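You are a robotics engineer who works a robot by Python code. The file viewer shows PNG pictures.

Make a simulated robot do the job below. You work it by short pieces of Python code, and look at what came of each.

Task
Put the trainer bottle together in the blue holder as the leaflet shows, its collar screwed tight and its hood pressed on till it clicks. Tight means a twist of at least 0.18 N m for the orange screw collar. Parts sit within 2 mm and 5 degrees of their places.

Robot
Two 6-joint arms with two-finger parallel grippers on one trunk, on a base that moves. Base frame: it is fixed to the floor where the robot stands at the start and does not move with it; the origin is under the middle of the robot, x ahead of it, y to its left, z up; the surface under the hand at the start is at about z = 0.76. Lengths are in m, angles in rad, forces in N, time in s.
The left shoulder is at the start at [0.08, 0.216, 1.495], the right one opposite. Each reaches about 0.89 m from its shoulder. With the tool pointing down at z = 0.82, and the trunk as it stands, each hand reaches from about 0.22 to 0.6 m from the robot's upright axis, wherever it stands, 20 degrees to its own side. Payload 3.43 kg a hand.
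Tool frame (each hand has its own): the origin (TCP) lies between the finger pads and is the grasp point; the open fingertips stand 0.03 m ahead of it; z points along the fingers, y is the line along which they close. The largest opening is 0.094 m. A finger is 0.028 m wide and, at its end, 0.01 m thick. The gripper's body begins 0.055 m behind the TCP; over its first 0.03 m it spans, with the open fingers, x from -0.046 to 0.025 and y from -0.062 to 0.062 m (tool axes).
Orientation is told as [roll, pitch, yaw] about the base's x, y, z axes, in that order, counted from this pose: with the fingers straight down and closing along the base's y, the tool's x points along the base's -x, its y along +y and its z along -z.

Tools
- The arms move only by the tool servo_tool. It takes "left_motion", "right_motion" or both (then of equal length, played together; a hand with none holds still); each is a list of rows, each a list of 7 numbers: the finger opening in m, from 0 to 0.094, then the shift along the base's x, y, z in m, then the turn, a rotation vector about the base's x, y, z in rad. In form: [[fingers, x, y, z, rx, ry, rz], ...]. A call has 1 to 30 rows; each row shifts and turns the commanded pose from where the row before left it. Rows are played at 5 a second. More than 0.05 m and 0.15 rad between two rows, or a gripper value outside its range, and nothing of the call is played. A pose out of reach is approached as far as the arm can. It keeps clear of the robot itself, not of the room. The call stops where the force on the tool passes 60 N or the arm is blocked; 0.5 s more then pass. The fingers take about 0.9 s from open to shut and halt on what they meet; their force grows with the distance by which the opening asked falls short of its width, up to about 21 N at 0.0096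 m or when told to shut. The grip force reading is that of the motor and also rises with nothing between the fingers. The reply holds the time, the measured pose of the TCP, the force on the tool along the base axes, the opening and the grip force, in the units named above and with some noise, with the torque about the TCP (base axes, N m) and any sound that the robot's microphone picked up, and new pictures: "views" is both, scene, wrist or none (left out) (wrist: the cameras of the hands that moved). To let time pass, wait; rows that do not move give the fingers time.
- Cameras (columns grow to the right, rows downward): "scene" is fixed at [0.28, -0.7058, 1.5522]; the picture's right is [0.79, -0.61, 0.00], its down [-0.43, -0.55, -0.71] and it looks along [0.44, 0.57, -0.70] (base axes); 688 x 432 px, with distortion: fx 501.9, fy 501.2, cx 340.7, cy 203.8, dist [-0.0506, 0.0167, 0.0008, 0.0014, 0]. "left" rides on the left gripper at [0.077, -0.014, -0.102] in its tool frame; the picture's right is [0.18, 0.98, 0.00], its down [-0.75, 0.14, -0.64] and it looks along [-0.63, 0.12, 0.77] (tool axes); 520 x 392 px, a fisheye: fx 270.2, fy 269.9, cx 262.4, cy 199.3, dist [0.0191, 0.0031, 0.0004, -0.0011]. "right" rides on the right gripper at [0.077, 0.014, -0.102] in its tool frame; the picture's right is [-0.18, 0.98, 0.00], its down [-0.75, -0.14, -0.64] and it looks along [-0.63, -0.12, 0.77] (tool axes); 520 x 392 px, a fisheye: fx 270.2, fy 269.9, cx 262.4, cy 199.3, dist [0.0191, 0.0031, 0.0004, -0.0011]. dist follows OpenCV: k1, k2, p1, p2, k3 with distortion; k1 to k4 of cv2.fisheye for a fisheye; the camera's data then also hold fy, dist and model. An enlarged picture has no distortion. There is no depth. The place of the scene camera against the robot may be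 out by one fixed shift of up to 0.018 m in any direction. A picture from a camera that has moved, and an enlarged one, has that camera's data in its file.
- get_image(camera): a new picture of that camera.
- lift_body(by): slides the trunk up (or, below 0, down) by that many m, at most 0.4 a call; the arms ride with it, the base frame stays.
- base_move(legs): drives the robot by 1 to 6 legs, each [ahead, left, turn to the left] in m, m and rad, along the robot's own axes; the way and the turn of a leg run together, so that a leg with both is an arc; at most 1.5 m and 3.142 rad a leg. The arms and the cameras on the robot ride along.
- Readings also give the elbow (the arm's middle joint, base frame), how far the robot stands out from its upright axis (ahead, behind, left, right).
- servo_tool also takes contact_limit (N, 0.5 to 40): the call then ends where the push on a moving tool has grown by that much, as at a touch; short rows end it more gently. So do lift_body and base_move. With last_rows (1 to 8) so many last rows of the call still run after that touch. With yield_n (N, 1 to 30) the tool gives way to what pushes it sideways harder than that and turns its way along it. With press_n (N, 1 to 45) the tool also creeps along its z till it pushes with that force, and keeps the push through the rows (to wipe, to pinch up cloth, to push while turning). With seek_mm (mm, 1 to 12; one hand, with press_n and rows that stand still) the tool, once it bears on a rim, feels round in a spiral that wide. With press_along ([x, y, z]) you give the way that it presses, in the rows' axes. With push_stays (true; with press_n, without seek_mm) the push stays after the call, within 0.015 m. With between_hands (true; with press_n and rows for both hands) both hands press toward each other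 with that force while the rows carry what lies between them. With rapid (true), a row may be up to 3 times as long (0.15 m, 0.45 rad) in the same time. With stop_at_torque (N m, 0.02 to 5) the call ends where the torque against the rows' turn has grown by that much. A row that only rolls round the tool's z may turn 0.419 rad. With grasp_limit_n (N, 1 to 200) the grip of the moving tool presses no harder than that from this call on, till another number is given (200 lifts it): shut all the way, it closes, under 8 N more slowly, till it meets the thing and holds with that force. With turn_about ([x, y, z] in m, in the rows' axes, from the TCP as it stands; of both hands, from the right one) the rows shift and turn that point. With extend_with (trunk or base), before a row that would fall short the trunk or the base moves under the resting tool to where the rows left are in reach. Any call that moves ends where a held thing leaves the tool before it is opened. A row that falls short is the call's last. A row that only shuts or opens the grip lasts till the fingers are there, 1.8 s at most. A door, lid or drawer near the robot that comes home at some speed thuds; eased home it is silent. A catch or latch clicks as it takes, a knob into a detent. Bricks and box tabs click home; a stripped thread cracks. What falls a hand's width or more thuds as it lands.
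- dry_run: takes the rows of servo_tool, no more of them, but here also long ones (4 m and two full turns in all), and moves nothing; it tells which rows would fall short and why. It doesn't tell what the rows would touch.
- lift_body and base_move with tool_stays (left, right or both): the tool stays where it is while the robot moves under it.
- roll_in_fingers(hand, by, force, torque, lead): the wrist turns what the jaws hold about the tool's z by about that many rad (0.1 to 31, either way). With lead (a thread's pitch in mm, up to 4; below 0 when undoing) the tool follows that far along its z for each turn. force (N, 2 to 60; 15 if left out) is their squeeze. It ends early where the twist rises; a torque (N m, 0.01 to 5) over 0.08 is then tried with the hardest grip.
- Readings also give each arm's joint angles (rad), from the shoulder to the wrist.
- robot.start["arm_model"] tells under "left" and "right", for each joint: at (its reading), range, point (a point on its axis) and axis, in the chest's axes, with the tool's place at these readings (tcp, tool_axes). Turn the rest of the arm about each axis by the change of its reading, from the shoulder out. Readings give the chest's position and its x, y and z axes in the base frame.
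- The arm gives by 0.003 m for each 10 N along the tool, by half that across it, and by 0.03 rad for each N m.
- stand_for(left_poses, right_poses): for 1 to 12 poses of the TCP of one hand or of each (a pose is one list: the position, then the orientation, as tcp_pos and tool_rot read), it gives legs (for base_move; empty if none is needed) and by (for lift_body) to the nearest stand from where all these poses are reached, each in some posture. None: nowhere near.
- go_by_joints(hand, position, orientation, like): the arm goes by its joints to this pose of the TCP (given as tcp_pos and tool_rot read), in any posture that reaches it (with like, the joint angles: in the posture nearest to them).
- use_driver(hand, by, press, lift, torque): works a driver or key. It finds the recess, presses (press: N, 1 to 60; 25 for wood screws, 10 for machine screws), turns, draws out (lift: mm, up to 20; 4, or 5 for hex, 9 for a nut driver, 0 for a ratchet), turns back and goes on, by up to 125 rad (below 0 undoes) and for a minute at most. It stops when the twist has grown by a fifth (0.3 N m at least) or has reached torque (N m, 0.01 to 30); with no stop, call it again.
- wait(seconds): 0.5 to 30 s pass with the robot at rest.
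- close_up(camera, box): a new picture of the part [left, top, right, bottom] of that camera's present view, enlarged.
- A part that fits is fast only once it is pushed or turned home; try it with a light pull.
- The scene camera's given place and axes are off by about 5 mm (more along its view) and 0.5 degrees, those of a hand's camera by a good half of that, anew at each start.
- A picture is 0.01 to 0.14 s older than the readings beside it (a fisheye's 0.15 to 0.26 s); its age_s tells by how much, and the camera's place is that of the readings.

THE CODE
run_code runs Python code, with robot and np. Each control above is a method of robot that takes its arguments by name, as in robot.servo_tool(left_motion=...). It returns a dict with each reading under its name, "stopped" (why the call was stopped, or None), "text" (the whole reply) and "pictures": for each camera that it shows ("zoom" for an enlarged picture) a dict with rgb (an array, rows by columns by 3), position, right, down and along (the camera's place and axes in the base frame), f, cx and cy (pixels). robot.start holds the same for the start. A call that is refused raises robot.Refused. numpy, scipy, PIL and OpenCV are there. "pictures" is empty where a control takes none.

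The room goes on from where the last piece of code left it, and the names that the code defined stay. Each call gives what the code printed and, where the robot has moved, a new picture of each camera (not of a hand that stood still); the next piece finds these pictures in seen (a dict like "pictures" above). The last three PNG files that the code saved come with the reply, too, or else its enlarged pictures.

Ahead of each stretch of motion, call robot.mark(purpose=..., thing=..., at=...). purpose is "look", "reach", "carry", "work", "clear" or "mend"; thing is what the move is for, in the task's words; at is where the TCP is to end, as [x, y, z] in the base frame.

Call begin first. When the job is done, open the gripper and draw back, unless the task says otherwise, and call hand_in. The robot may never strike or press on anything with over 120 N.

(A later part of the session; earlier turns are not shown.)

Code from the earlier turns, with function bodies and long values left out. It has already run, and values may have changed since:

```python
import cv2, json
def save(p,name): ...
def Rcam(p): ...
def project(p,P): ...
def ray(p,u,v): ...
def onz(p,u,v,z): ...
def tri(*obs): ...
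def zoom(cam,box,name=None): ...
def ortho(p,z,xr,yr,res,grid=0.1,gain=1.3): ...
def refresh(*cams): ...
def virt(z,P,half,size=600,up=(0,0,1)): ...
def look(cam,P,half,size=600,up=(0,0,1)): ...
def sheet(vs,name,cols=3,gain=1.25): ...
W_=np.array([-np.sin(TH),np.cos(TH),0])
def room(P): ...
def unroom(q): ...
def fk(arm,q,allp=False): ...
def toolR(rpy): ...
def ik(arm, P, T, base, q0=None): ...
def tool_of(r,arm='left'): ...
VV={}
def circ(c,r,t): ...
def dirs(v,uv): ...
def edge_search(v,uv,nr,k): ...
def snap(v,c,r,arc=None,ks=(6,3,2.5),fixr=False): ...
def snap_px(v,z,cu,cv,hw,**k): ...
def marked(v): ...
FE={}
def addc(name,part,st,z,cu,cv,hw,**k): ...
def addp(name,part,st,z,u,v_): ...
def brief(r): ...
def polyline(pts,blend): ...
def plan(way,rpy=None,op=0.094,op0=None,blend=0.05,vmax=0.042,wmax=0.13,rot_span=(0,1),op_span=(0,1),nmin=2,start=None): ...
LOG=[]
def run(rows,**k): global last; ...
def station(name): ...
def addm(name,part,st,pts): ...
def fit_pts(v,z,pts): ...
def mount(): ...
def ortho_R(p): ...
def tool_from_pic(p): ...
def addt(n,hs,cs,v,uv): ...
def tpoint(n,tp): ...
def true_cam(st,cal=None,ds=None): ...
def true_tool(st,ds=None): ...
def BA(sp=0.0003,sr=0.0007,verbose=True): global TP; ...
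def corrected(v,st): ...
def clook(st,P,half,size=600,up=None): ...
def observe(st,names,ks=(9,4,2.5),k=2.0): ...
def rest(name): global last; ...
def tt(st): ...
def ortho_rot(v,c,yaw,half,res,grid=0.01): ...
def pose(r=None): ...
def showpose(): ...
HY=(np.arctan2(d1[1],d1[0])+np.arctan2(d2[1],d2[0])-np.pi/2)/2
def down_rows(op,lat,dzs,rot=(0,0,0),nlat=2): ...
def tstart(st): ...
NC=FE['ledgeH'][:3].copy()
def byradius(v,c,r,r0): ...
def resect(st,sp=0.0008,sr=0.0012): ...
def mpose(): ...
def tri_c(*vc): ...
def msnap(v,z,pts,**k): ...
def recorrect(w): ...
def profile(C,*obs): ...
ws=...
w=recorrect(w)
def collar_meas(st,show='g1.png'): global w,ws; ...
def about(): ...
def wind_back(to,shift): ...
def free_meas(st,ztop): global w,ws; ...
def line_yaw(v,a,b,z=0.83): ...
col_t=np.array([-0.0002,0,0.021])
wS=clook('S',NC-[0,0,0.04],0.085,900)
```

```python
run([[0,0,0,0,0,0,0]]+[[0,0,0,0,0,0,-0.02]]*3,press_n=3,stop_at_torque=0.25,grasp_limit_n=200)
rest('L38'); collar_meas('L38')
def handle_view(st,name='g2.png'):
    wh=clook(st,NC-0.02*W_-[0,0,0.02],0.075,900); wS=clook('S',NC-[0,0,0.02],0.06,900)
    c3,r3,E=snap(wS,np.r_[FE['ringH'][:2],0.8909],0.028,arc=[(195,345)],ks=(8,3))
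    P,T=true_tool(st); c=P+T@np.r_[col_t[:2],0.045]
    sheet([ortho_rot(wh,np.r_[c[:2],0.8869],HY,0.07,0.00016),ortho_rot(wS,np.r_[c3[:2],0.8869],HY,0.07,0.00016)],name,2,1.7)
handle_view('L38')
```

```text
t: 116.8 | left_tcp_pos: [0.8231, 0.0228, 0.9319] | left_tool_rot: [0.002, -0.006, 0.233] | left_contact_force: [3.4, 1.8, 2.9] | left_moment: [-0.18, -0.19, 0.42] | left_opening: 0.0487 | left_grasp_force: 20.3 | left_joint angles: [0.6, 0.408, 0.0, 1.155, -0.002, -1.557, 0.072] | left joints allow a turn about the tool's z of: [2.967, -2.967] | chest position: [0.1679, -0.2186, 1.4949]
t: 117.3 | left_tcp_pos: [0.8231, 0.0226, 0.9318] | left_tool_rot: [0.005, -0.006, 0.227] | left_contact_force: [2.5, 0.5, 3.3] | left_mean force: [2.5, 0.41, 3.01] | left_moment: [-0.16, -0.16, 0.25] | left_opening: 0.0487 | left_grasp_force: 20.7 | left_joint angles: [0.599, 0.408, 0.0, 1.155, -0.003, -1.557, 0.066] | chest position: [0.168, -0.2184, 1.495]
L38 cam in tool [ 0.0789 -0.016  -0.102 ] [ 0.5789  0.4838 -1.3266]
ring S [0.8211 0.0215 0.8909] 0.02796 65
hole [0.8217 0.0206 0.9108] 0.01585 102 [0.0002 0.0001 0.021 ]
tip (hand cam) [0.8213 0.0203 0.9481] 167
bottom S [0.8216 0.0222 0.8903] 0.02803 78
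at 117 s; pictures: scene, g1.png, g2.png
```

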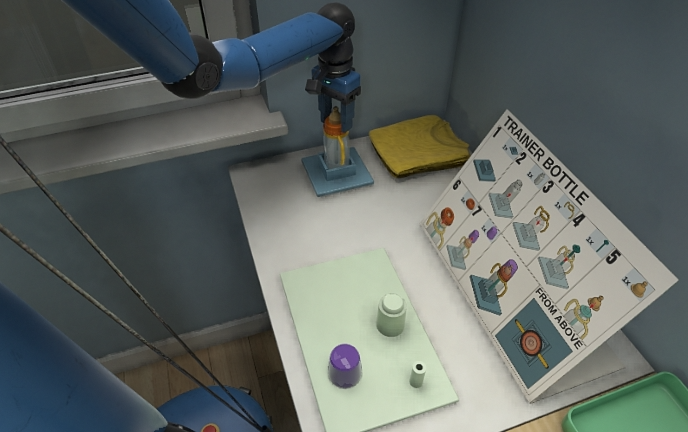

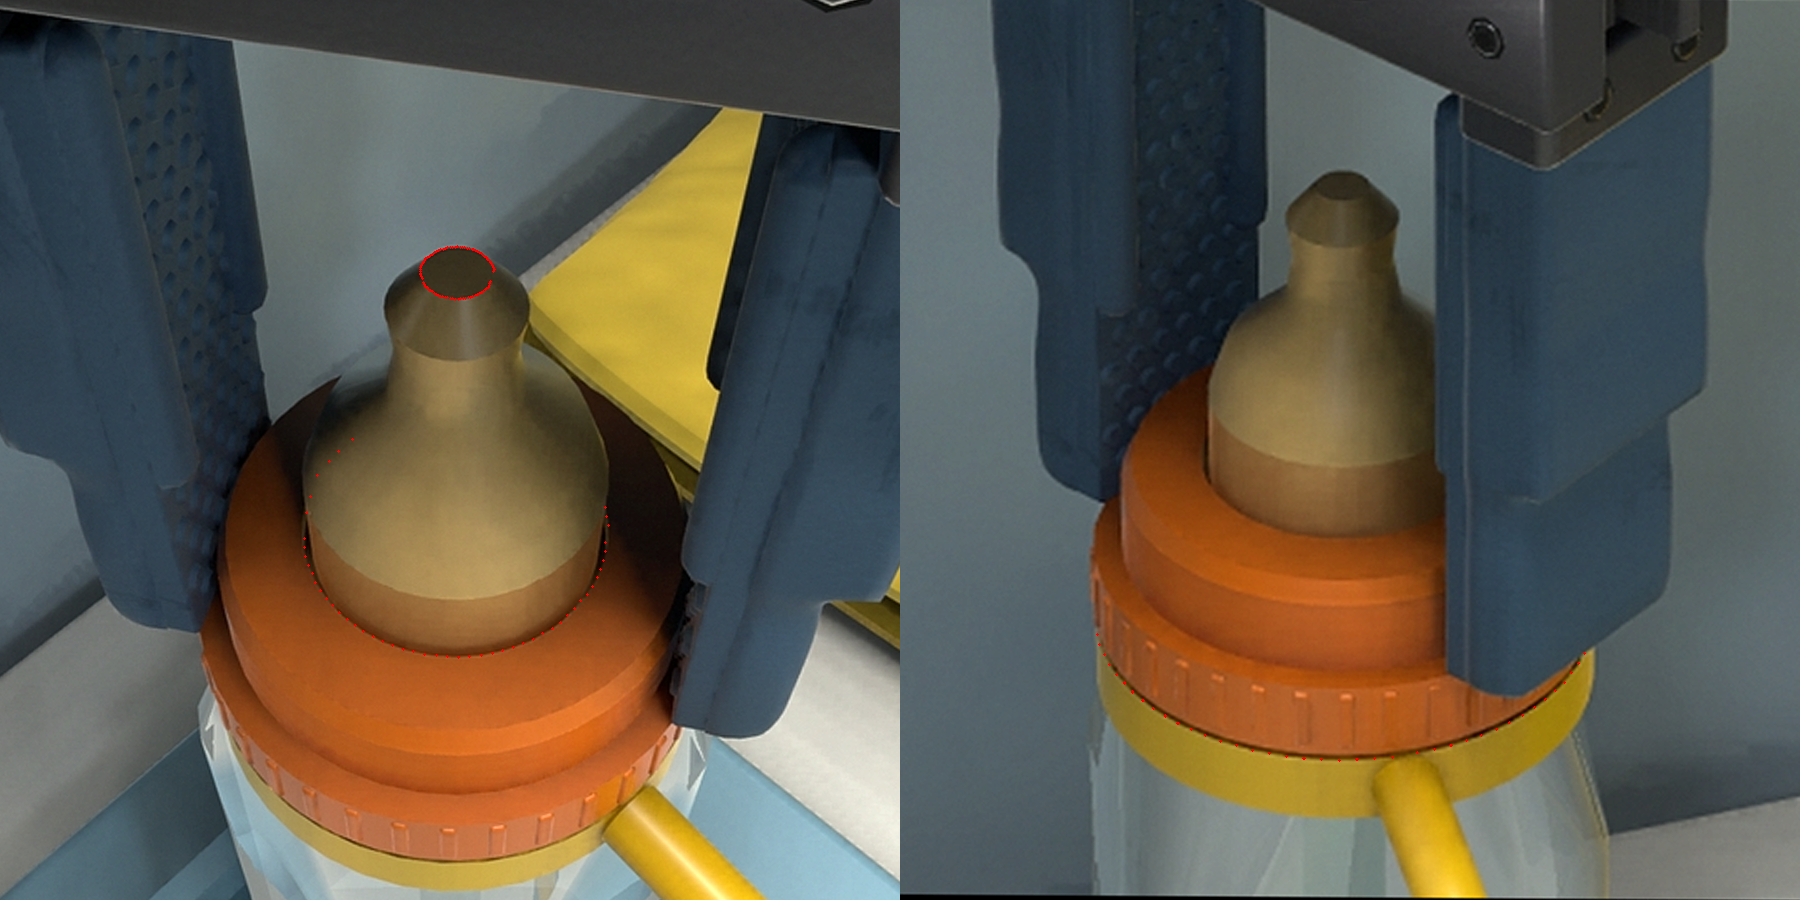

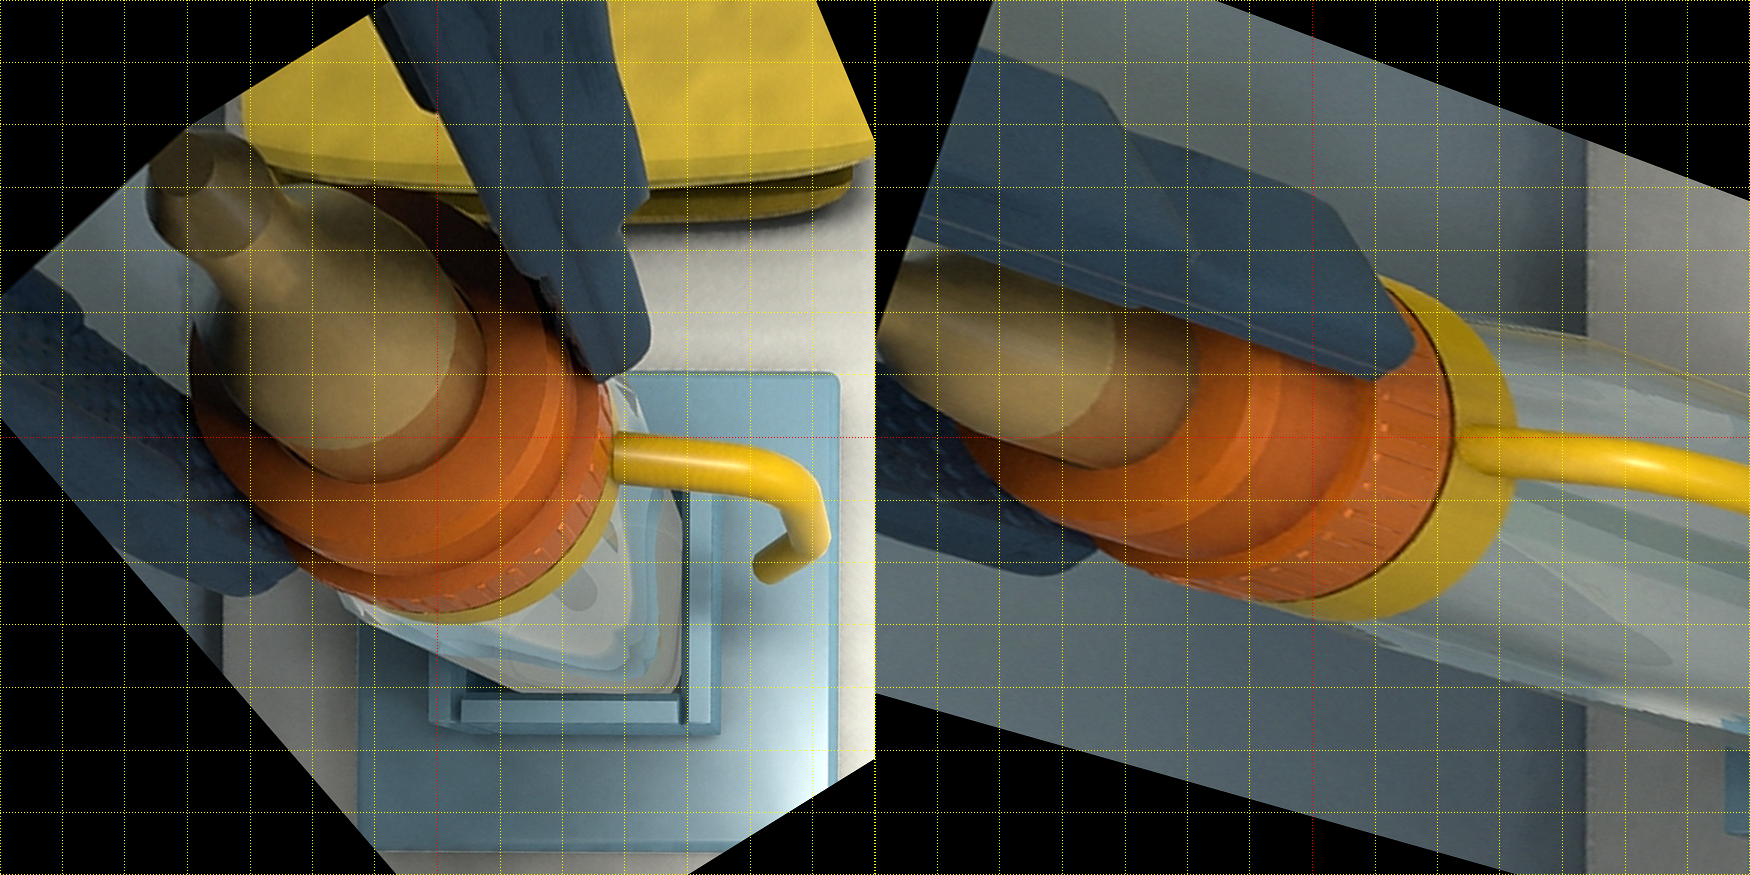

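```python
robot.mark(purpose='work',thing='bottle',at=[0.8218,0.0215,0.932])
run([[0,0,0,0.0002,0,0,0.021]]*4,stop_at_torque=0.37)
rest('L39'); collar_meas('L39'); handle_view('L39')
```

```text
t: 118.4 | left_tcp_pos: [0.8204, 0.022, 0.9316] | left_tool_rot: [0.004, -0.008, 0.296] | left_contact_force: [1.9, 0.5, 1.5] | left_moment: [0.06, -0.14, -0.02] | left_opening: 0.0487 | left_grasp_force: 21.0 | left_joint angles: [0.599, 0.401, 0.0, 1.166, -0.005, -1.559, 0.136] | left joints allow a turn about the tool's z of: [3.142, -2.793] | chest position: [0.168, -0.2182, 1.4949]
t: 118.9 | left_tcp_pos: [0.8206, 0.022, 0.9315] | left_tool_rot: [0.003, -0.008, 0.298] | left_contact_force: [1.5, 0.9, 3.1] | left_mean force: [1.01, 0.43, 3.03] | left_moment: [0.0, -0.07, -0.04] | left_opening: 0.0487 | left_grasp_force: 20.8 | left_joint angles: [0.599, 0.405, 0.0, 1.159, -0.005, -1.559, 0.138] | chest position: [0.1675, -0.2183, 1.495]
L39 cam in tool [ 0.0763 -0.0157 -0.1021] [ 0.5789  0.4811 -1.3275]
ring S [0.8201 0.0217 0.8909] 0.02787 65
hole [0.8216 0.0211 0.9105] 0.01589 99 [0.0002 0.0002 0.021 ]
tip (hand cam) [0.8207 0.0206 0.9481] 169
bottom S [0.8209 0.0228 0.89  ] 0.02796 78
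at 119 s; pictures: scene, left, g1.png, g2.png
```

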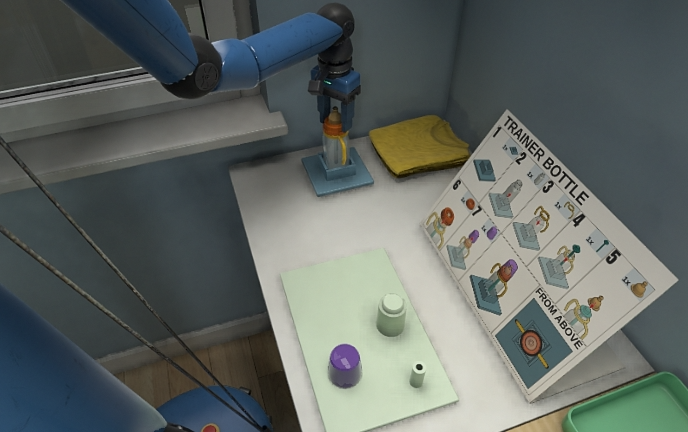

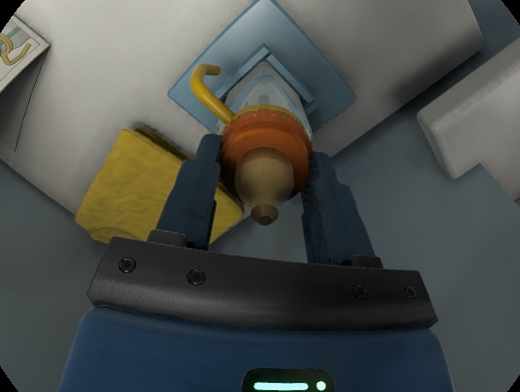

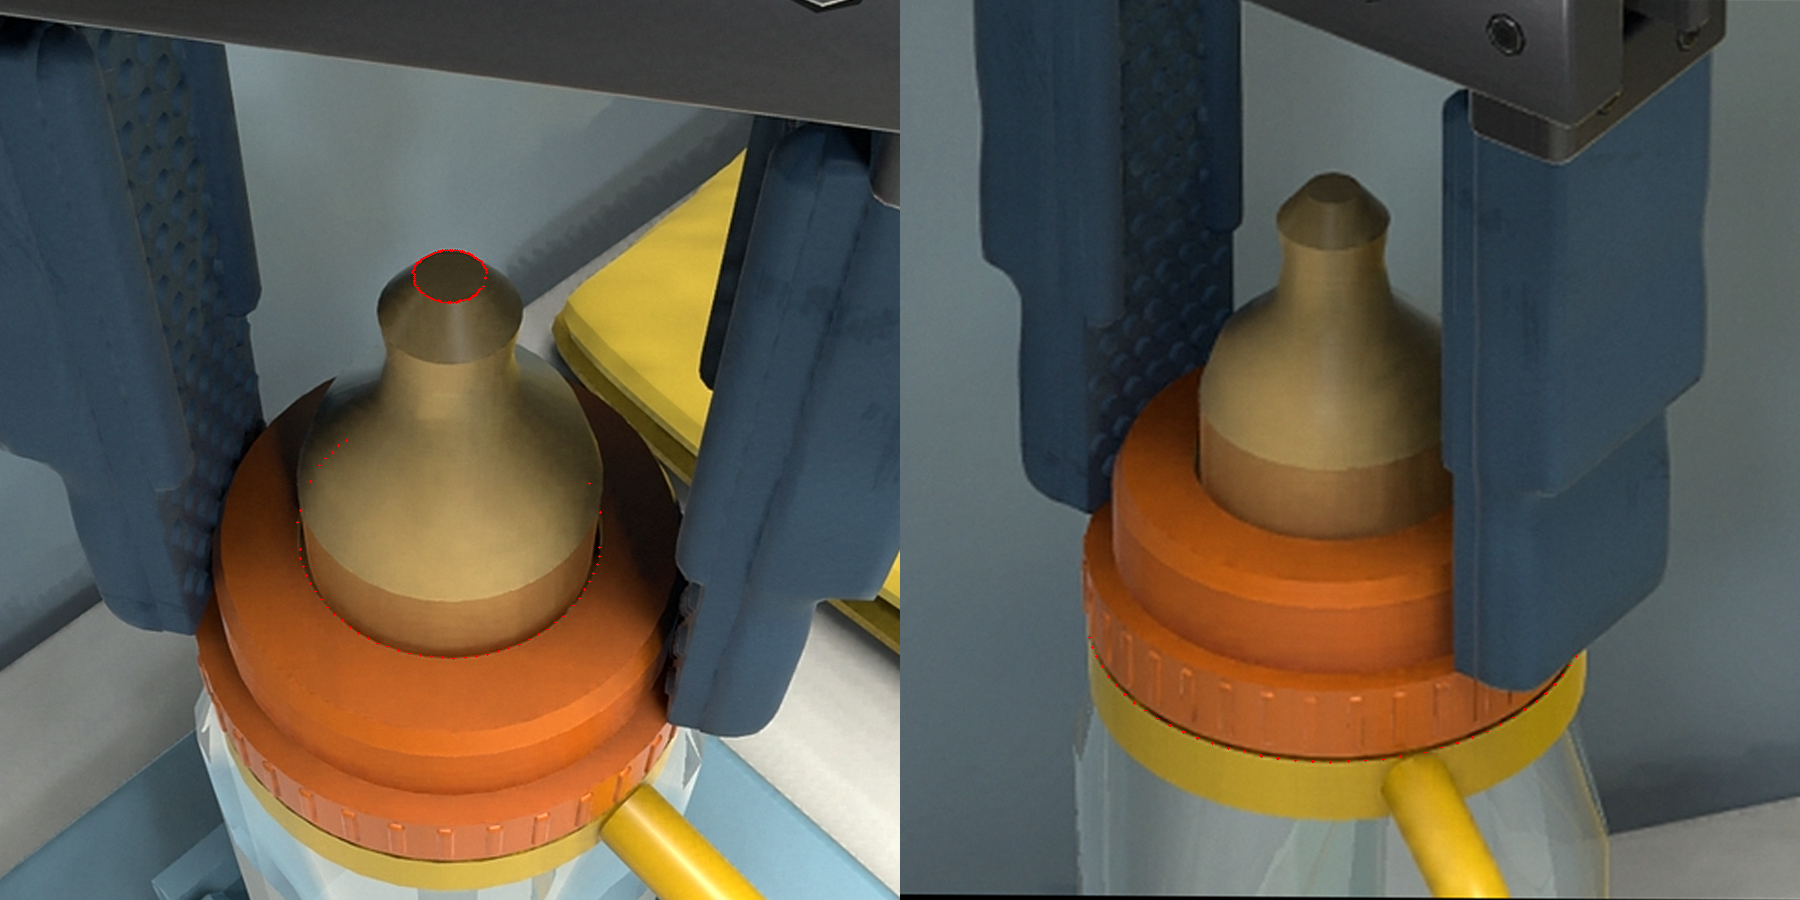

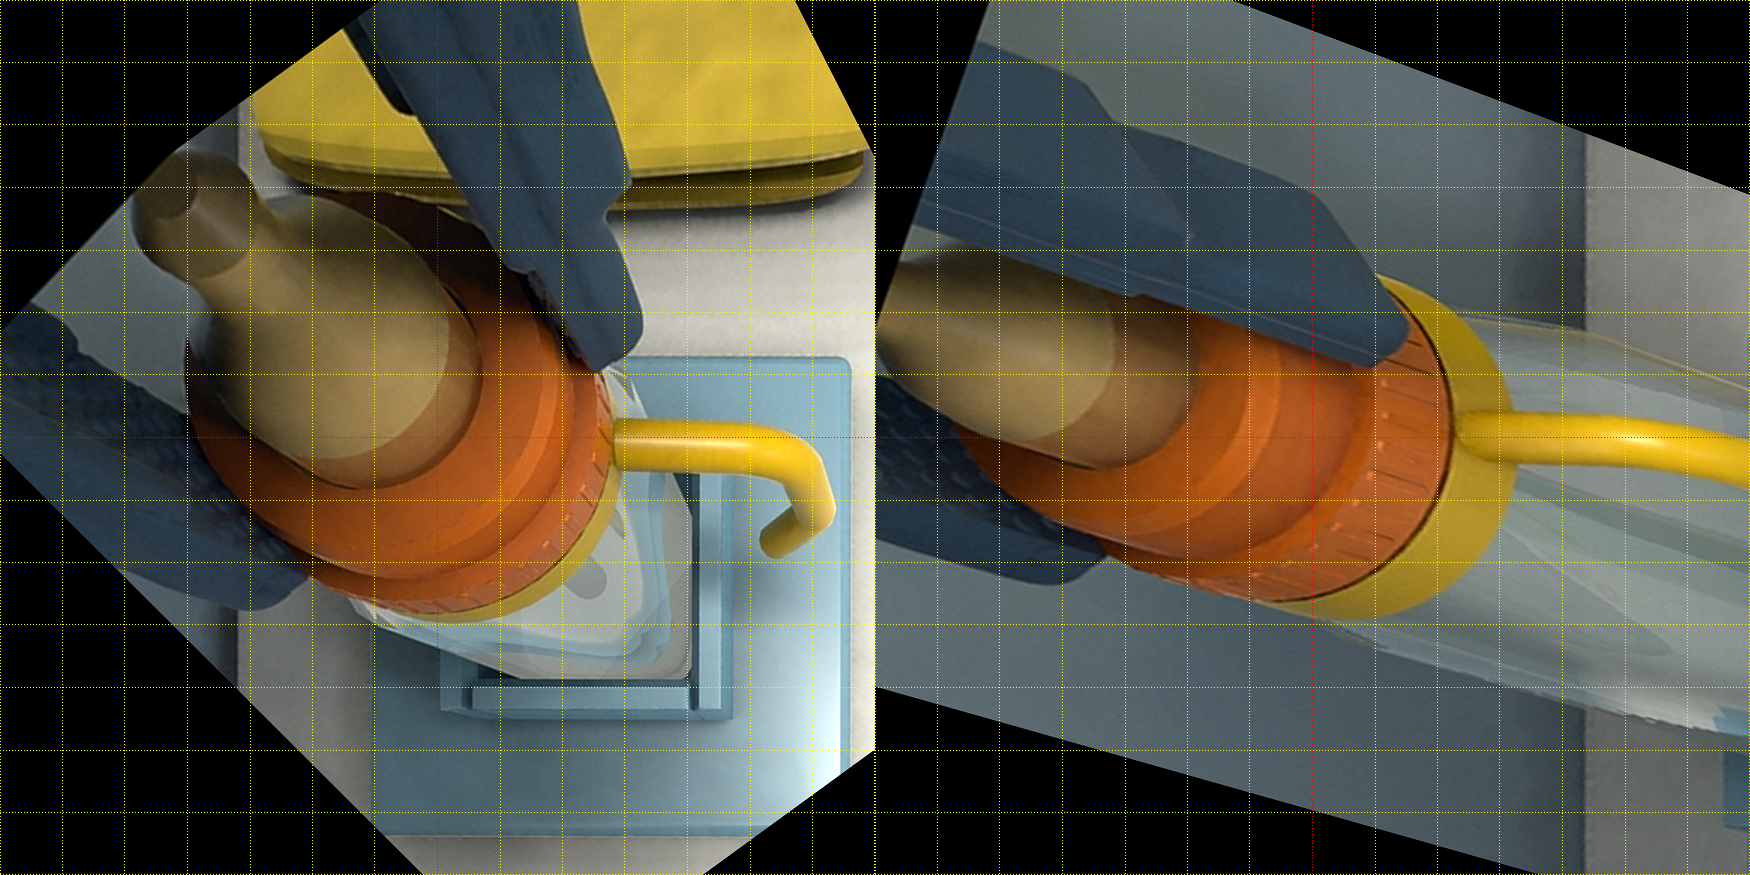

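```python
P,R_=mpose(); HD=FE['hoodtop'][:3].copy(); print(HD); HYW=0.3
robot.mark(purpose='clear',thing='orange screw collar',at=[float(P[0]),float(P[1]),1.0])
run([[0.072,0,0,0,0,0,0]])
robot.mark(purpose='reach',thing='hood',at=[float(HD[0]),float(HD[1]),0.803])
rows=plan([np.r_[P[:2],1.005],np.r_[HD[:2],0.965],np.r_[HD[:2],0.86]],[0,0,HYW],op=0.072,blend=[0.025,0.07],start=mpose())
d=robot.dry_run(left_motion=rows)['text']; print(len(rows),d)
if 'every row' in d:
    run(rows); rest('L40'); showpose()
    ims=observe('L40',['hoodtop'],ks=(16,4,2.5),k=2.0); resect('L40')
    wc=clook('L40',HD-[0,0,0.025],0.045,800); wcs=clook('S',HD-[0,0,0.025],0.05,800)
    wH=corrected(VV['hood','S'],'S')
    def draw(v,circles,col=(255,0,0)):
        im=v['rgb'].copy()
        for c,r_ in circles:
            for p in project(v,circ(c,r_,np.linspace(0,2*np.pi,90))): cv2.circle(im,(int(round(p[0])),int(round(p[1]))),1,col,-1)
        return im
    cs=[(np.r_[HD[:2],z],r_) for z,r_ in ((0.767,0.0273),(0.779,0.0273))]
    sheet([draw(wc,cs),draw(wcs,cs)],'g1.png',2,1.2)
    sheet([draw(wH,cs),draw(corrected(VV['hood','L0'],'L0'),cs),clook('S',NC+[0,0,0.02],0.06,600)],'g2.png',3,1.3)
```

```text
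[ 0.5205 -0.3981  0.821 ]
t: 119.8 | left_tcp_pos: [0.8206, 0.0214, 0.9319] | left_tool_rot: [0.005, -0.005, 0.298] | left_contact_force: [0.3, -0.4, 0.2] | left_mean force: [0.2, 0.43, 1.89] | left_moment: [0.0, 0.0, 0.03] | left_opening: 0.0718 | left_grasp_force: 0.1 | left_joint angles: [0.599, 0.403, 0.0, 1.159, -0.005, -1.557, 0.138] | left joints allow a turn about the tool's z of: [3.142, -2.793] | chest position: [0.1681, -0.2182, 1.4949]
19 every row is in reach
t: 123.9 | left_tcp_pos: [0.5194, -0.3993, 0.8605] | left_tool_rot: [0.002, 0.001, 0.303] | left_contact_force: [-0.4, 0.8, 0.0] | left_moment: [-0.01, -0.02, -0.02] | left_opening: 0.0718 | left_grasp_force: 0.0 | left_joint angles: [-0.628, 0.117, 0.0, 1.337, 0.002, -1.454, 1.372] | left joints allow a turn about the tool's z of: [4.363, -1.571] | chest position: [0.1679, -0.2185, 1.4949]
t: 124.4 | left_tcp_pos: [0.5196, -0.3992, 0.8607] | left_tool_rot: [0.0, 0.001, 0.305] | left_contact_force: [0.1, -0.1, -0.2] | left_mean force: [0.02, 0.1, 0.06] | left_moment: [-0.01, 0.01, -0.02] | left_opening: 0.0718 | left_grasp_force: 0.1 | left_joint angles: [-0.627, 0.115, 0.0, 1.339, 0.003, -1.454, 1.372] | chest position: [0.168, -0.2184, 1.4949]
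L40 cam in tool [ 0.0777 -0.0137 -0.1006] [ 0.579   0.4812 -1.3253]
pose [ 0.5187 -0.3988  0.8593] [-0.0005  0.001   0.3051]
hoodtop L40 [-1.27 -0.16  0.  ] -0.11 177
resect L40 [ 0.89 -0.04  0.6   0.07 -0.39 -0.08] 1.6 (array([ 0.5197, -0.3989,  0.8599]), array([-0.0005,  0.0006,  0.305 ]))
at 124 s; pictures: scene, left, g1.png, g2.png
```

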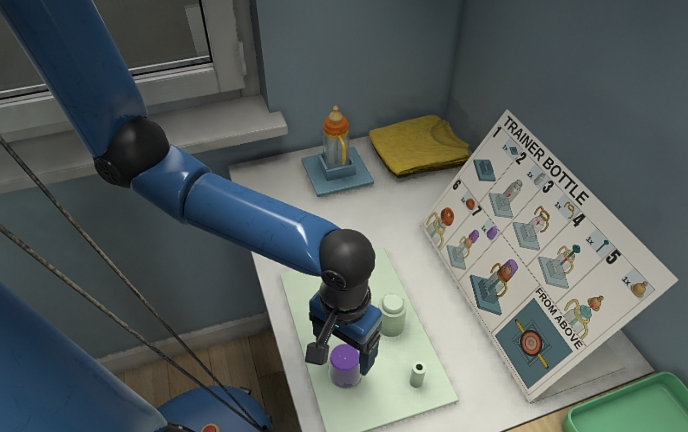

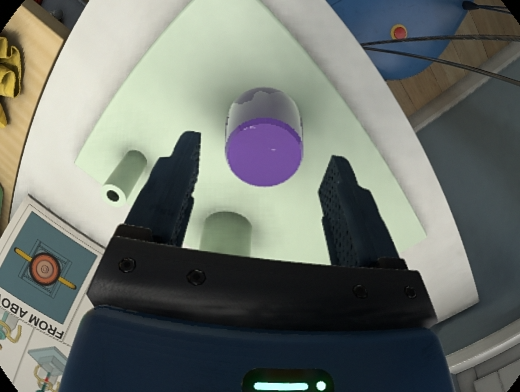

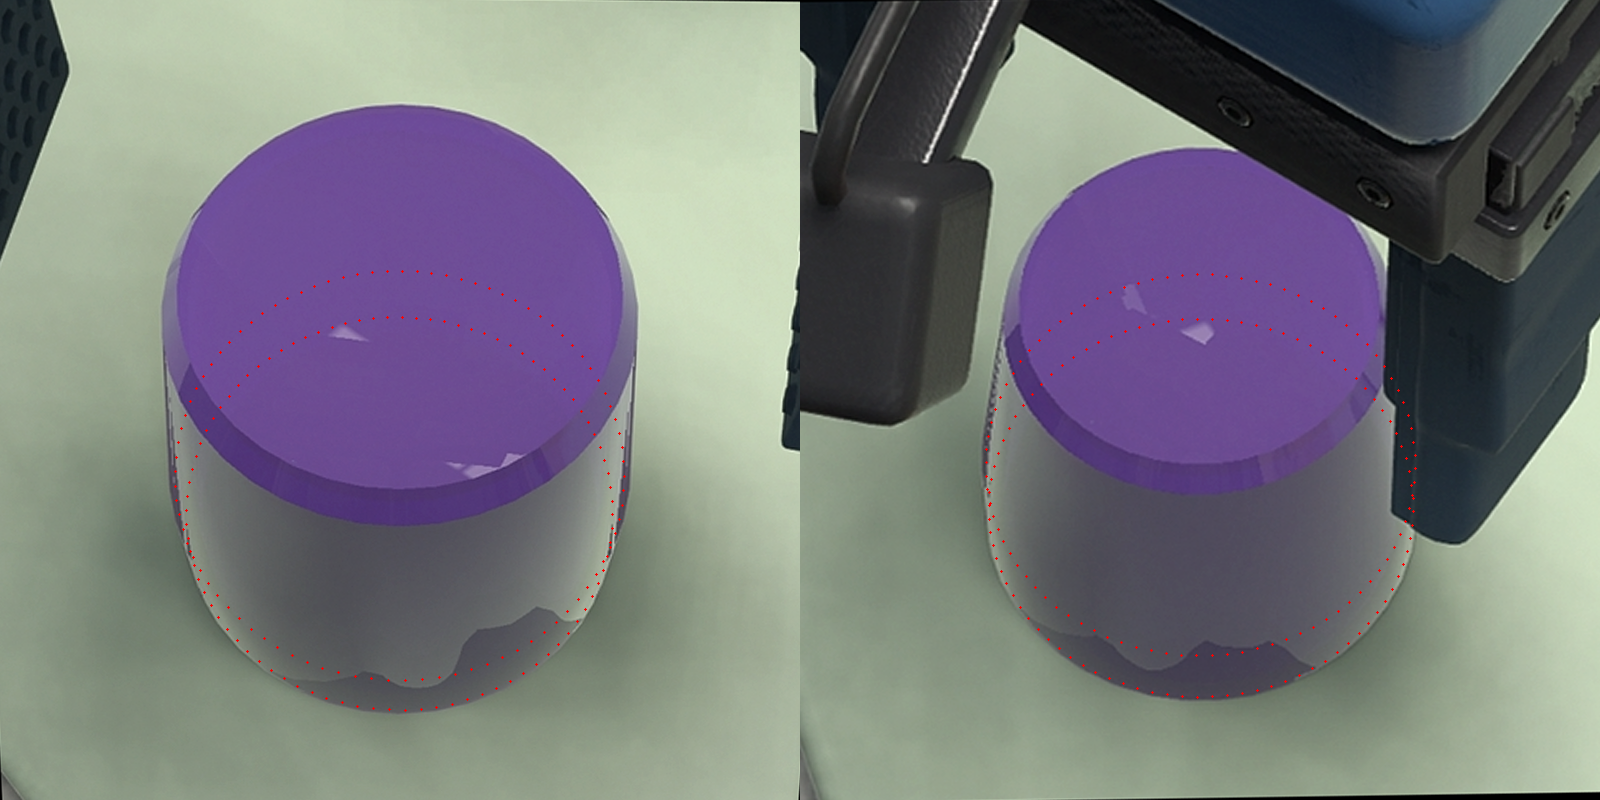

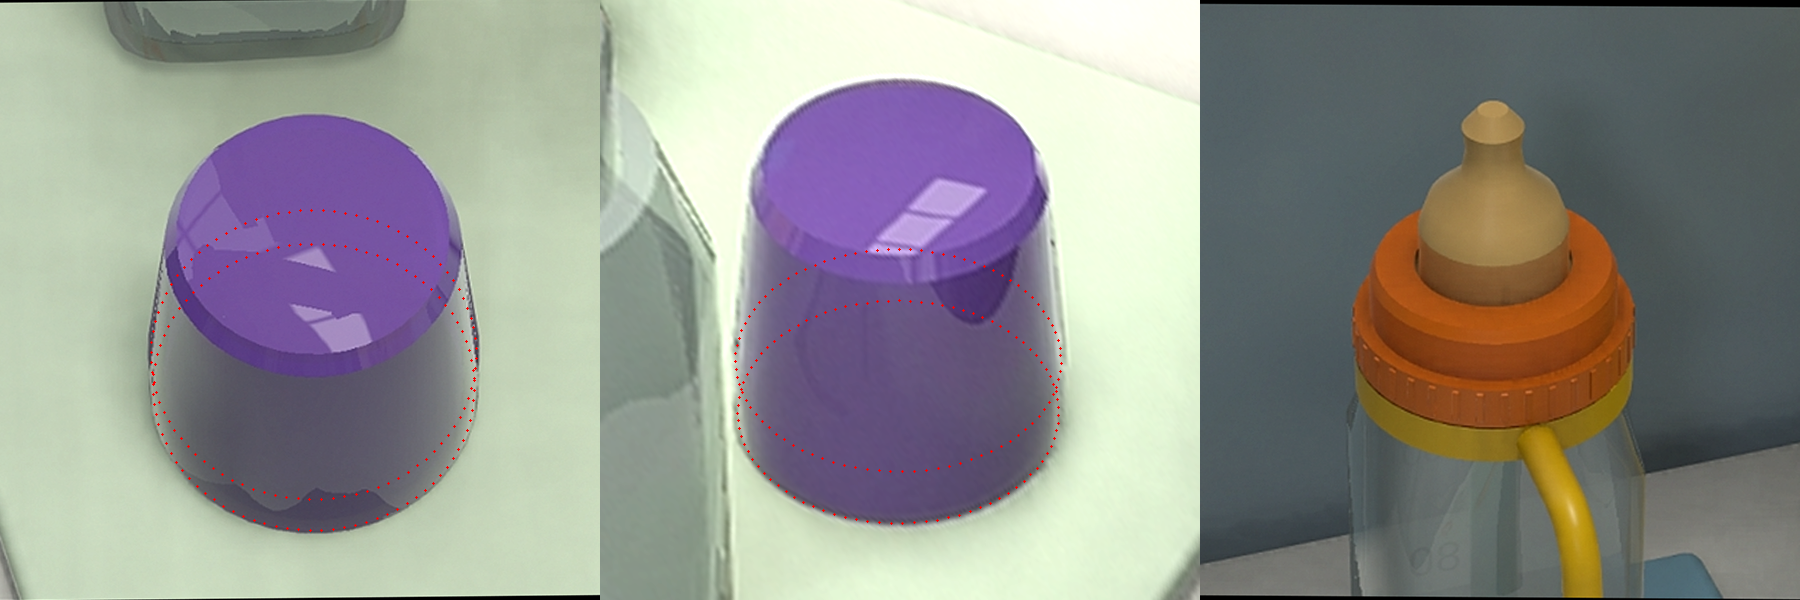

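```python
wS=clook('S',NC+[0,0,0.03],0.05,900)
c3,r3,E=snap(wS,np.r_[FE['ringH'][:2],0.8829],0.028,arc=[(195,270),(300,345)],ks=(8,3)); print('ring bottom S',c3,r3,len(E))
c4,r4,E=snap(wS,np.r_[c3[:2],0.9115],0.0237,arc=[(130,410)],ks=(8,3)); print('collar top S',c4,r4,len(E))
c5,r5,E=snap(wS,np.r_[c3[:2],0.948],0.003,ks=(8,3,2),fixr=True); print('tip S',c5,len(E)); wS_pre=wS
G=np.r_[HD[:2],0.8025]
run(plan([np.r_[HD[:2],0.84],G],[0,0,HYW],op=0.069,op0=0.072,vmax=0.02,blend=0.01,start=tstart('L40')))
run([[0,0,0,0,0,0,0]]); station('L41'); showpose()
wc=clook('L41',HD-[0,0,0.02],0.045,800); wcs=clook('S',HD-[0,0,0.025],0.05,800)
ck,rk,E=snap(wc,HD,FE['hoodtop'][3],ks=(20,5,2.5)); P,T=true_tool('L41'); hood_t=T.T@(byradius(wc,ck,rk,FE['hoodtop'][3])-P); print(ck,rk,len(E),T.T@(ck-P),hood_t)
sheet([marked(wc),wcs],'g1.png',2,1.3)
```

```text
ring bottom S [0.8214 0.0228 0.8829] 0.02810956807193624 52
collar top S [0.8217 0.023  0.9115] 0.02358670422498641 113
tip S [0.8214 0.0225 0.948 ] 178
t: 126.1 | left_tcp_pos: [0.5217, -0.3978, 0.8027] | left_tool_rot: [0.003, 0.006, 0.298] | left_contact_force: [-0.8, 0.1, -0.6] | left_moment: [-0.03, 0.03, 0.0] | left_opening: 0.0687 | left_grasp_force: 0.0 | left_joint angles: [-0.621, 0.178, 0.0, 1.066, 0.003, -1.246, 1.36] | left joints allow a turn about the tool's z of: [4.363, -1.571] | chest position: [0.1679, -0.2183, 1.495]
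t: 127.2 | left_tcp_pos: [0.5215, -0.3978, 0.8023] | left_tool_rot: [0.003, 0.006, 0.298] | left_contact_force: [-0.1, 1.1, 0.8] | left_mean force: [-0.08, -0.1, 0.25] | left_moment: [-0.01, -0.01, -0.02] | left_opening: 0.0533 | left_grasp_force: 21.1 | left_joint angles: [-0.621, 0.178, 0.0, 1.066, 0.003, -1.246, 1.36] | left joints allow a turn about the tool's z of: [4.363, -1.571] | chest position: [0.1679, -0.2185, 1.4949]
L41 cam in tool [ 0.0776 -0.0153 -0.1008] [ 0.5793  0.4837 -1.3234]
pose [ 0.5214 -0.3989  0.8012] [0.0009 0.0039 0.2991]
[ 0.5199 -0.3996  0.821 ] 0.021858377219398286 177 [ 0.0017 -0.0002 -0.0198] [ 0.0013 -0.0001 -0.0193]
at 127 s; pictures: scene, left, g1.png
```

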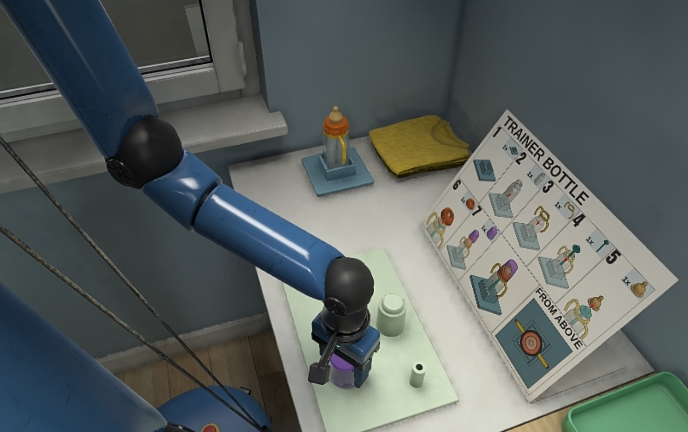

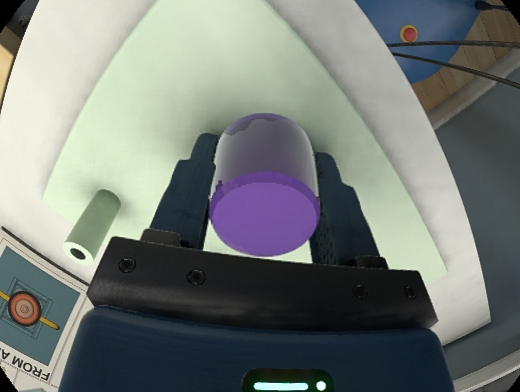

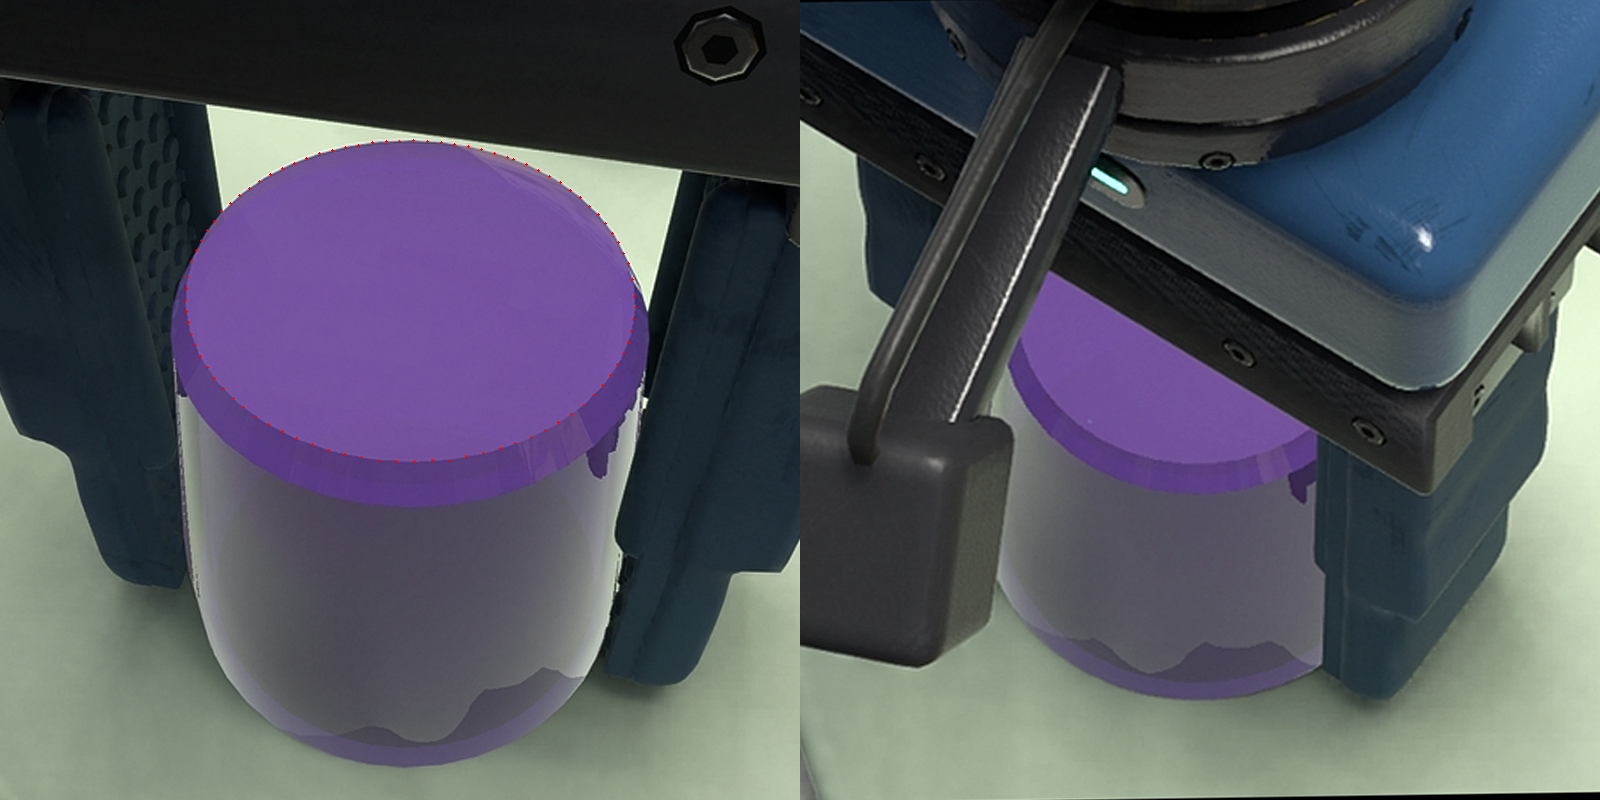

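```python
AX=np.array([0.8213,0.0224,0]); tgt=AX-toolR([0,0,HYW])@np.r_[hood_t[0],0,0]
P,R_=mpose()
robot.mark(purpose='carry',thing='hood',at=[float(tgt[0]),float(tgt[1]),0.937])
rows=plan([np.r_[P[:2],0.96],np.r_[tgt[:2],1.022],np.r_[tgt[:2],0.952]],[0,0,HYW],op=0,blend=[0.11,0.025],start=mpose())
d=robot.dry_run(left_motion=rows)['text']; print(len(rows),d)
def hood_meas(st):
    global w,ws
    P,T=true_tool(st)
    w=clook(st,P+T@[0,0,0.012],0.05,900); ws=clook('S',NC+[0,0,0.04],0.06,900)
    ck,rk,E=snap(w,P+T@hood_t,FE['hoodtop'][3],ks=(20,5,2.5)); c=byradius(w,ck,rk,FE['hoodtop'][3]); print('hood top',c,len(E),'in tool',T.T@(c-P))
    cs_,rs_,E=snap(ws,c,FE['hoodtop'][3],ks=(12,4,2.5),fixr=True); print('hood top S',cs_,len(E))
    cb,rb,E=snap(w,c-[0,0,0.054],0.0276,arc=[(205,335)],ks=(8,3),fixr=True); print('hood foot',cb,len(E),T.T@(cb-P))
    cbs,rb,E=snap(ws,cs_-[0,0,0.054],0.0276,arc=[(185,320)],ks=(6,3),fixr=True); print('hood foot S',cbs,len(E))
    for v in (w,ws):
        c3,r3,E=snap(v,np.r_[AX[:2],0.8829],0.028,arc=[(200,275)],ks=(14,5,3),fixr=True); print('ring bottom',c3,len(E))
    sheet([marked(w),marked(ws)],'g1.png',2,1.6)
if 'every row' in d:
    run(rows); rest('L42'); showpose(); hood_meas('L42')
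```

```text
20 every row is in reach
t: 131.7 | left_tcp_pos: [0.825, 0.0249, 0.9524] | left_tool_rot: [0.003, 0.006, 0.298] | left_contact_force: [0.5, 0.7, 0.7] | left_moment: [-0.03, -0.03, 0.0] | left_opening: 0.0533 | left_grasp_force: 20.6 | left_joint angles: [0.604, 0.414, 0.0, 1.211, -0.002, -1.628, 0.134] | left joints allow a turn about the tool's z of: [3.142, -2.793] | chest position: [0.168, -0.2182, 1.495]
t: 132.2 | left_tcp_pos: [0.825, 0.0248, 0.9519] | left_tool_rot: [0.003, 0.006, 0.298] | left_contact_force: [0.6, -0.3, 0.2] | left_mean force: [0.48, 0.05, -0.67] | left_moment: [-0.02, 0.0, 0.03] | left_opening: 0.0533 | left_grasp_force: 21.2 | left_joint angles: [0.604, 0.415, 0.0, 1.208, -0.002, -1.627, 0.134] | chest position: [0.168, -0.2183, 1.4949]
L42 cam in tool [ 0.0796 -0.0152 -0.1018] [ 0.582   0.4833 -1.3236]
pose [0.823  0.0235 0.9519] [0.0031 0.0026 0.2992]
hood top [0.8218 0.0229 0.9714] 173 in tool [ 0.0013 -0.0001 -0.0194]
hood top S [0.8225 0.0235 0.9714] 125
hood foot [0.8215 0.023  0.9174] 62 [ 0.0015 -0.0001  0.0346]
hood foot S [0.8223 0.0235 0.9174] 55
ring bottom [0.8205 0.0219 0.8829] 36
ring bottom [0.8214 0.0228 0.8829] 31
at 132 s; pictures: scene, left, g1.png
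```

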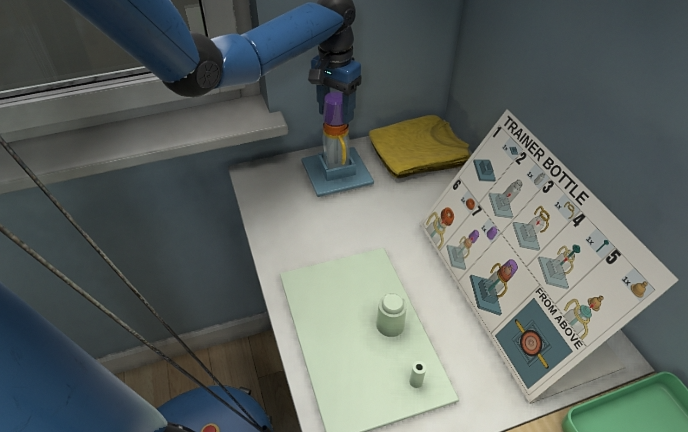

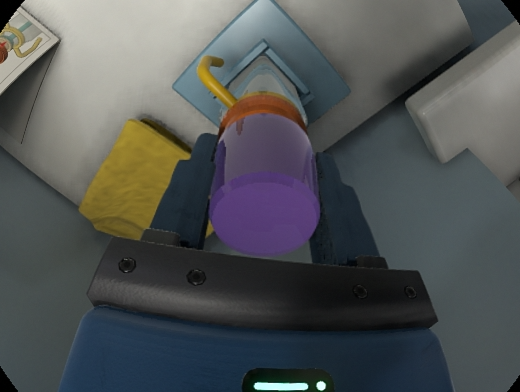

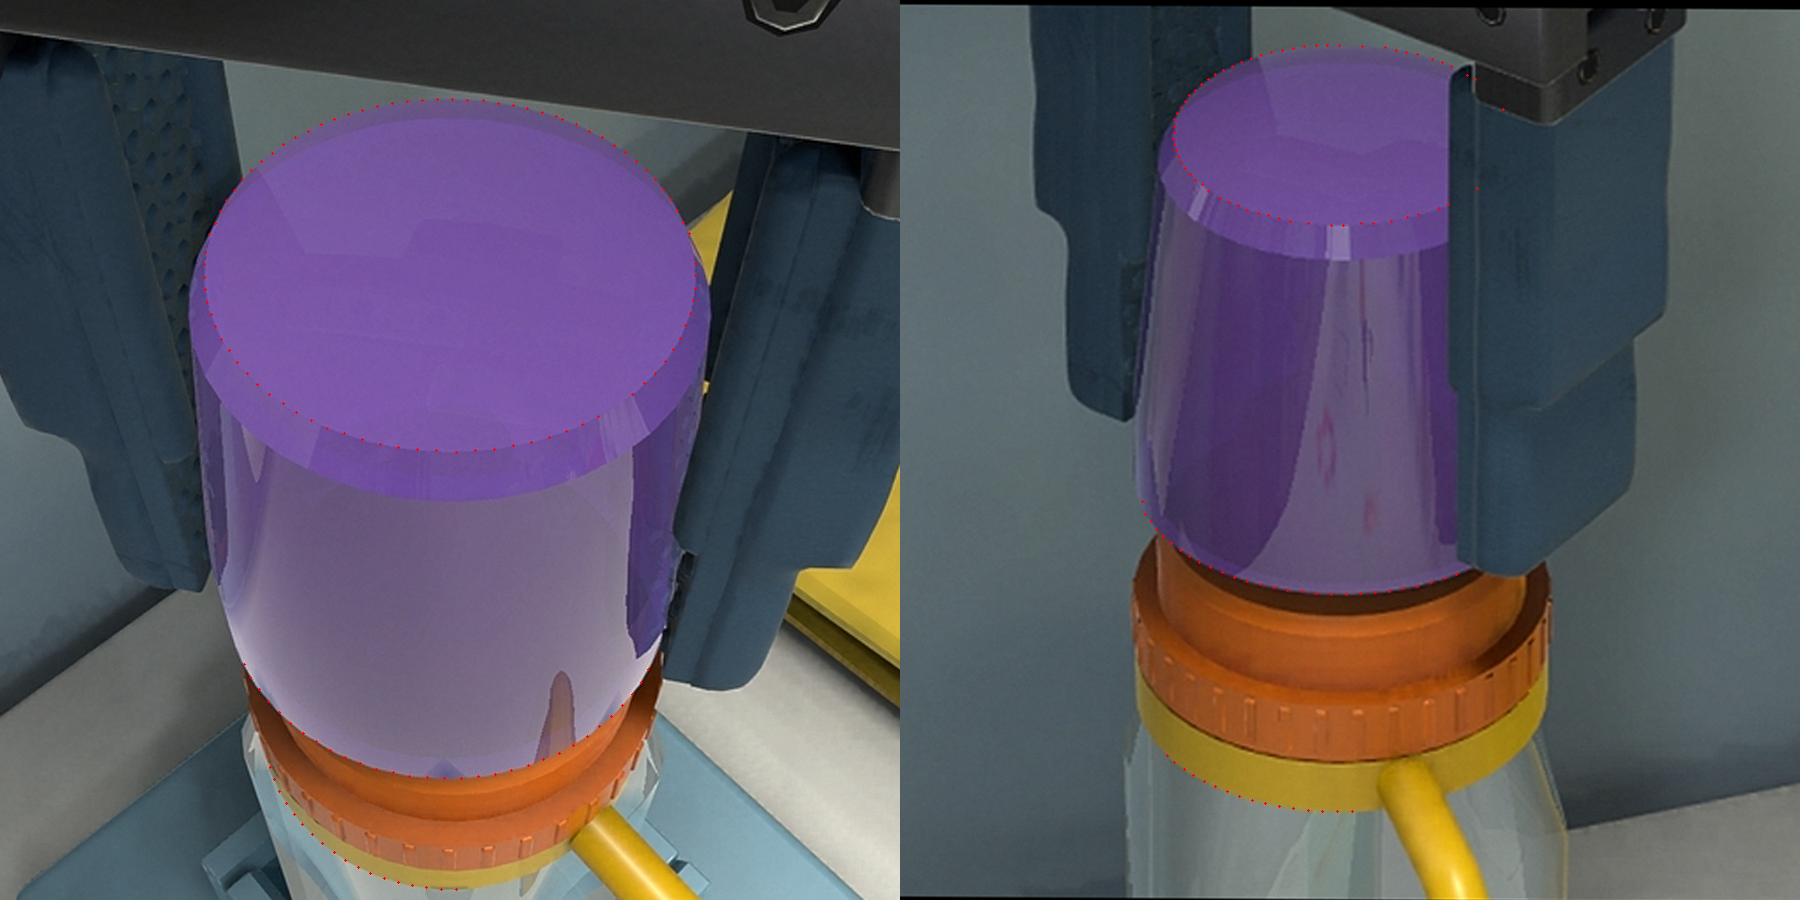

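```python
run(down_rows(0,np.array([-0.0008,-0.0006,0]),[0.002]*5+[0.0015]*6),contact_limit=4)
rest('L43'); showpose(); hood_meas('L43')
```

```text
t: 135.1 | left_tcp_pos: [0.8233, 0.0224, 0.9344] | left_tool_rot: [0.001, 0.007, 0.298] | left_contact_force: [-1.1, 0.2, -0.9] | left_moment: [0.01, 0.05, -0.03] | left_opening: 0.0533 | left_grasp_force: 20.7 | left_joint angles: [0.602, 0.417, 0.0, 1.152, 0.0, -1.574, 0.138] | left joints allow a turn about the tool's z of: [3.142, -2.793] | chest position: [0.168, -0.2183, 1.4949] | heard: snap | stopped in row 11 (left hand): the force on the tool changed by as much as was asked; the commanded pose now lies on the row's line, as far along as the tool got
t: 135.6 | left_tcp_pos: [0.8233, 0.0224, 0.9344] | left_tool_rot: [0.001, 0.007, 0.298] | left_contact_force: [-0.9, -0.3, -0.6] | left_mean force: [-0.48, -0.18, -0.68] | left_moment: [-0.05, 0.04, 0.0] | left_opening: 0.0533 | left_grasp_force: 20.7 | left_joint angles: [0.602, 0.417, 0.0, 1.152, 0.0, -1.574, 0.138] | chest position: [0.1681, -0.2182, 1.4949]
L43 cam in tool [ 0.0779 -0.0128 -0.1035] [ 0.5816  0.4827 -1.3231]
pose [0.8222 0.0239 0.9361] [0.001  0.0042 0.2998]
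hood top [0.8211 0.0234 0.9554] 175 in tool [ 0.0012 -0.0001 -0.0193]
hood top S [0.8215 0.0215 0.9554] 114
hood foot [0.8207 0.0234 0.9014] 52 [ 0.0014 -0.      0.0347]
hood foot S [0.8214 0.0218 0.9014] 48
ring bottom [0.8211 0.024  0.8829] 36
ring bottom [0.8221 0.023  0.8829] 31
at 136 s; pictures: scene, left, g1.png
```

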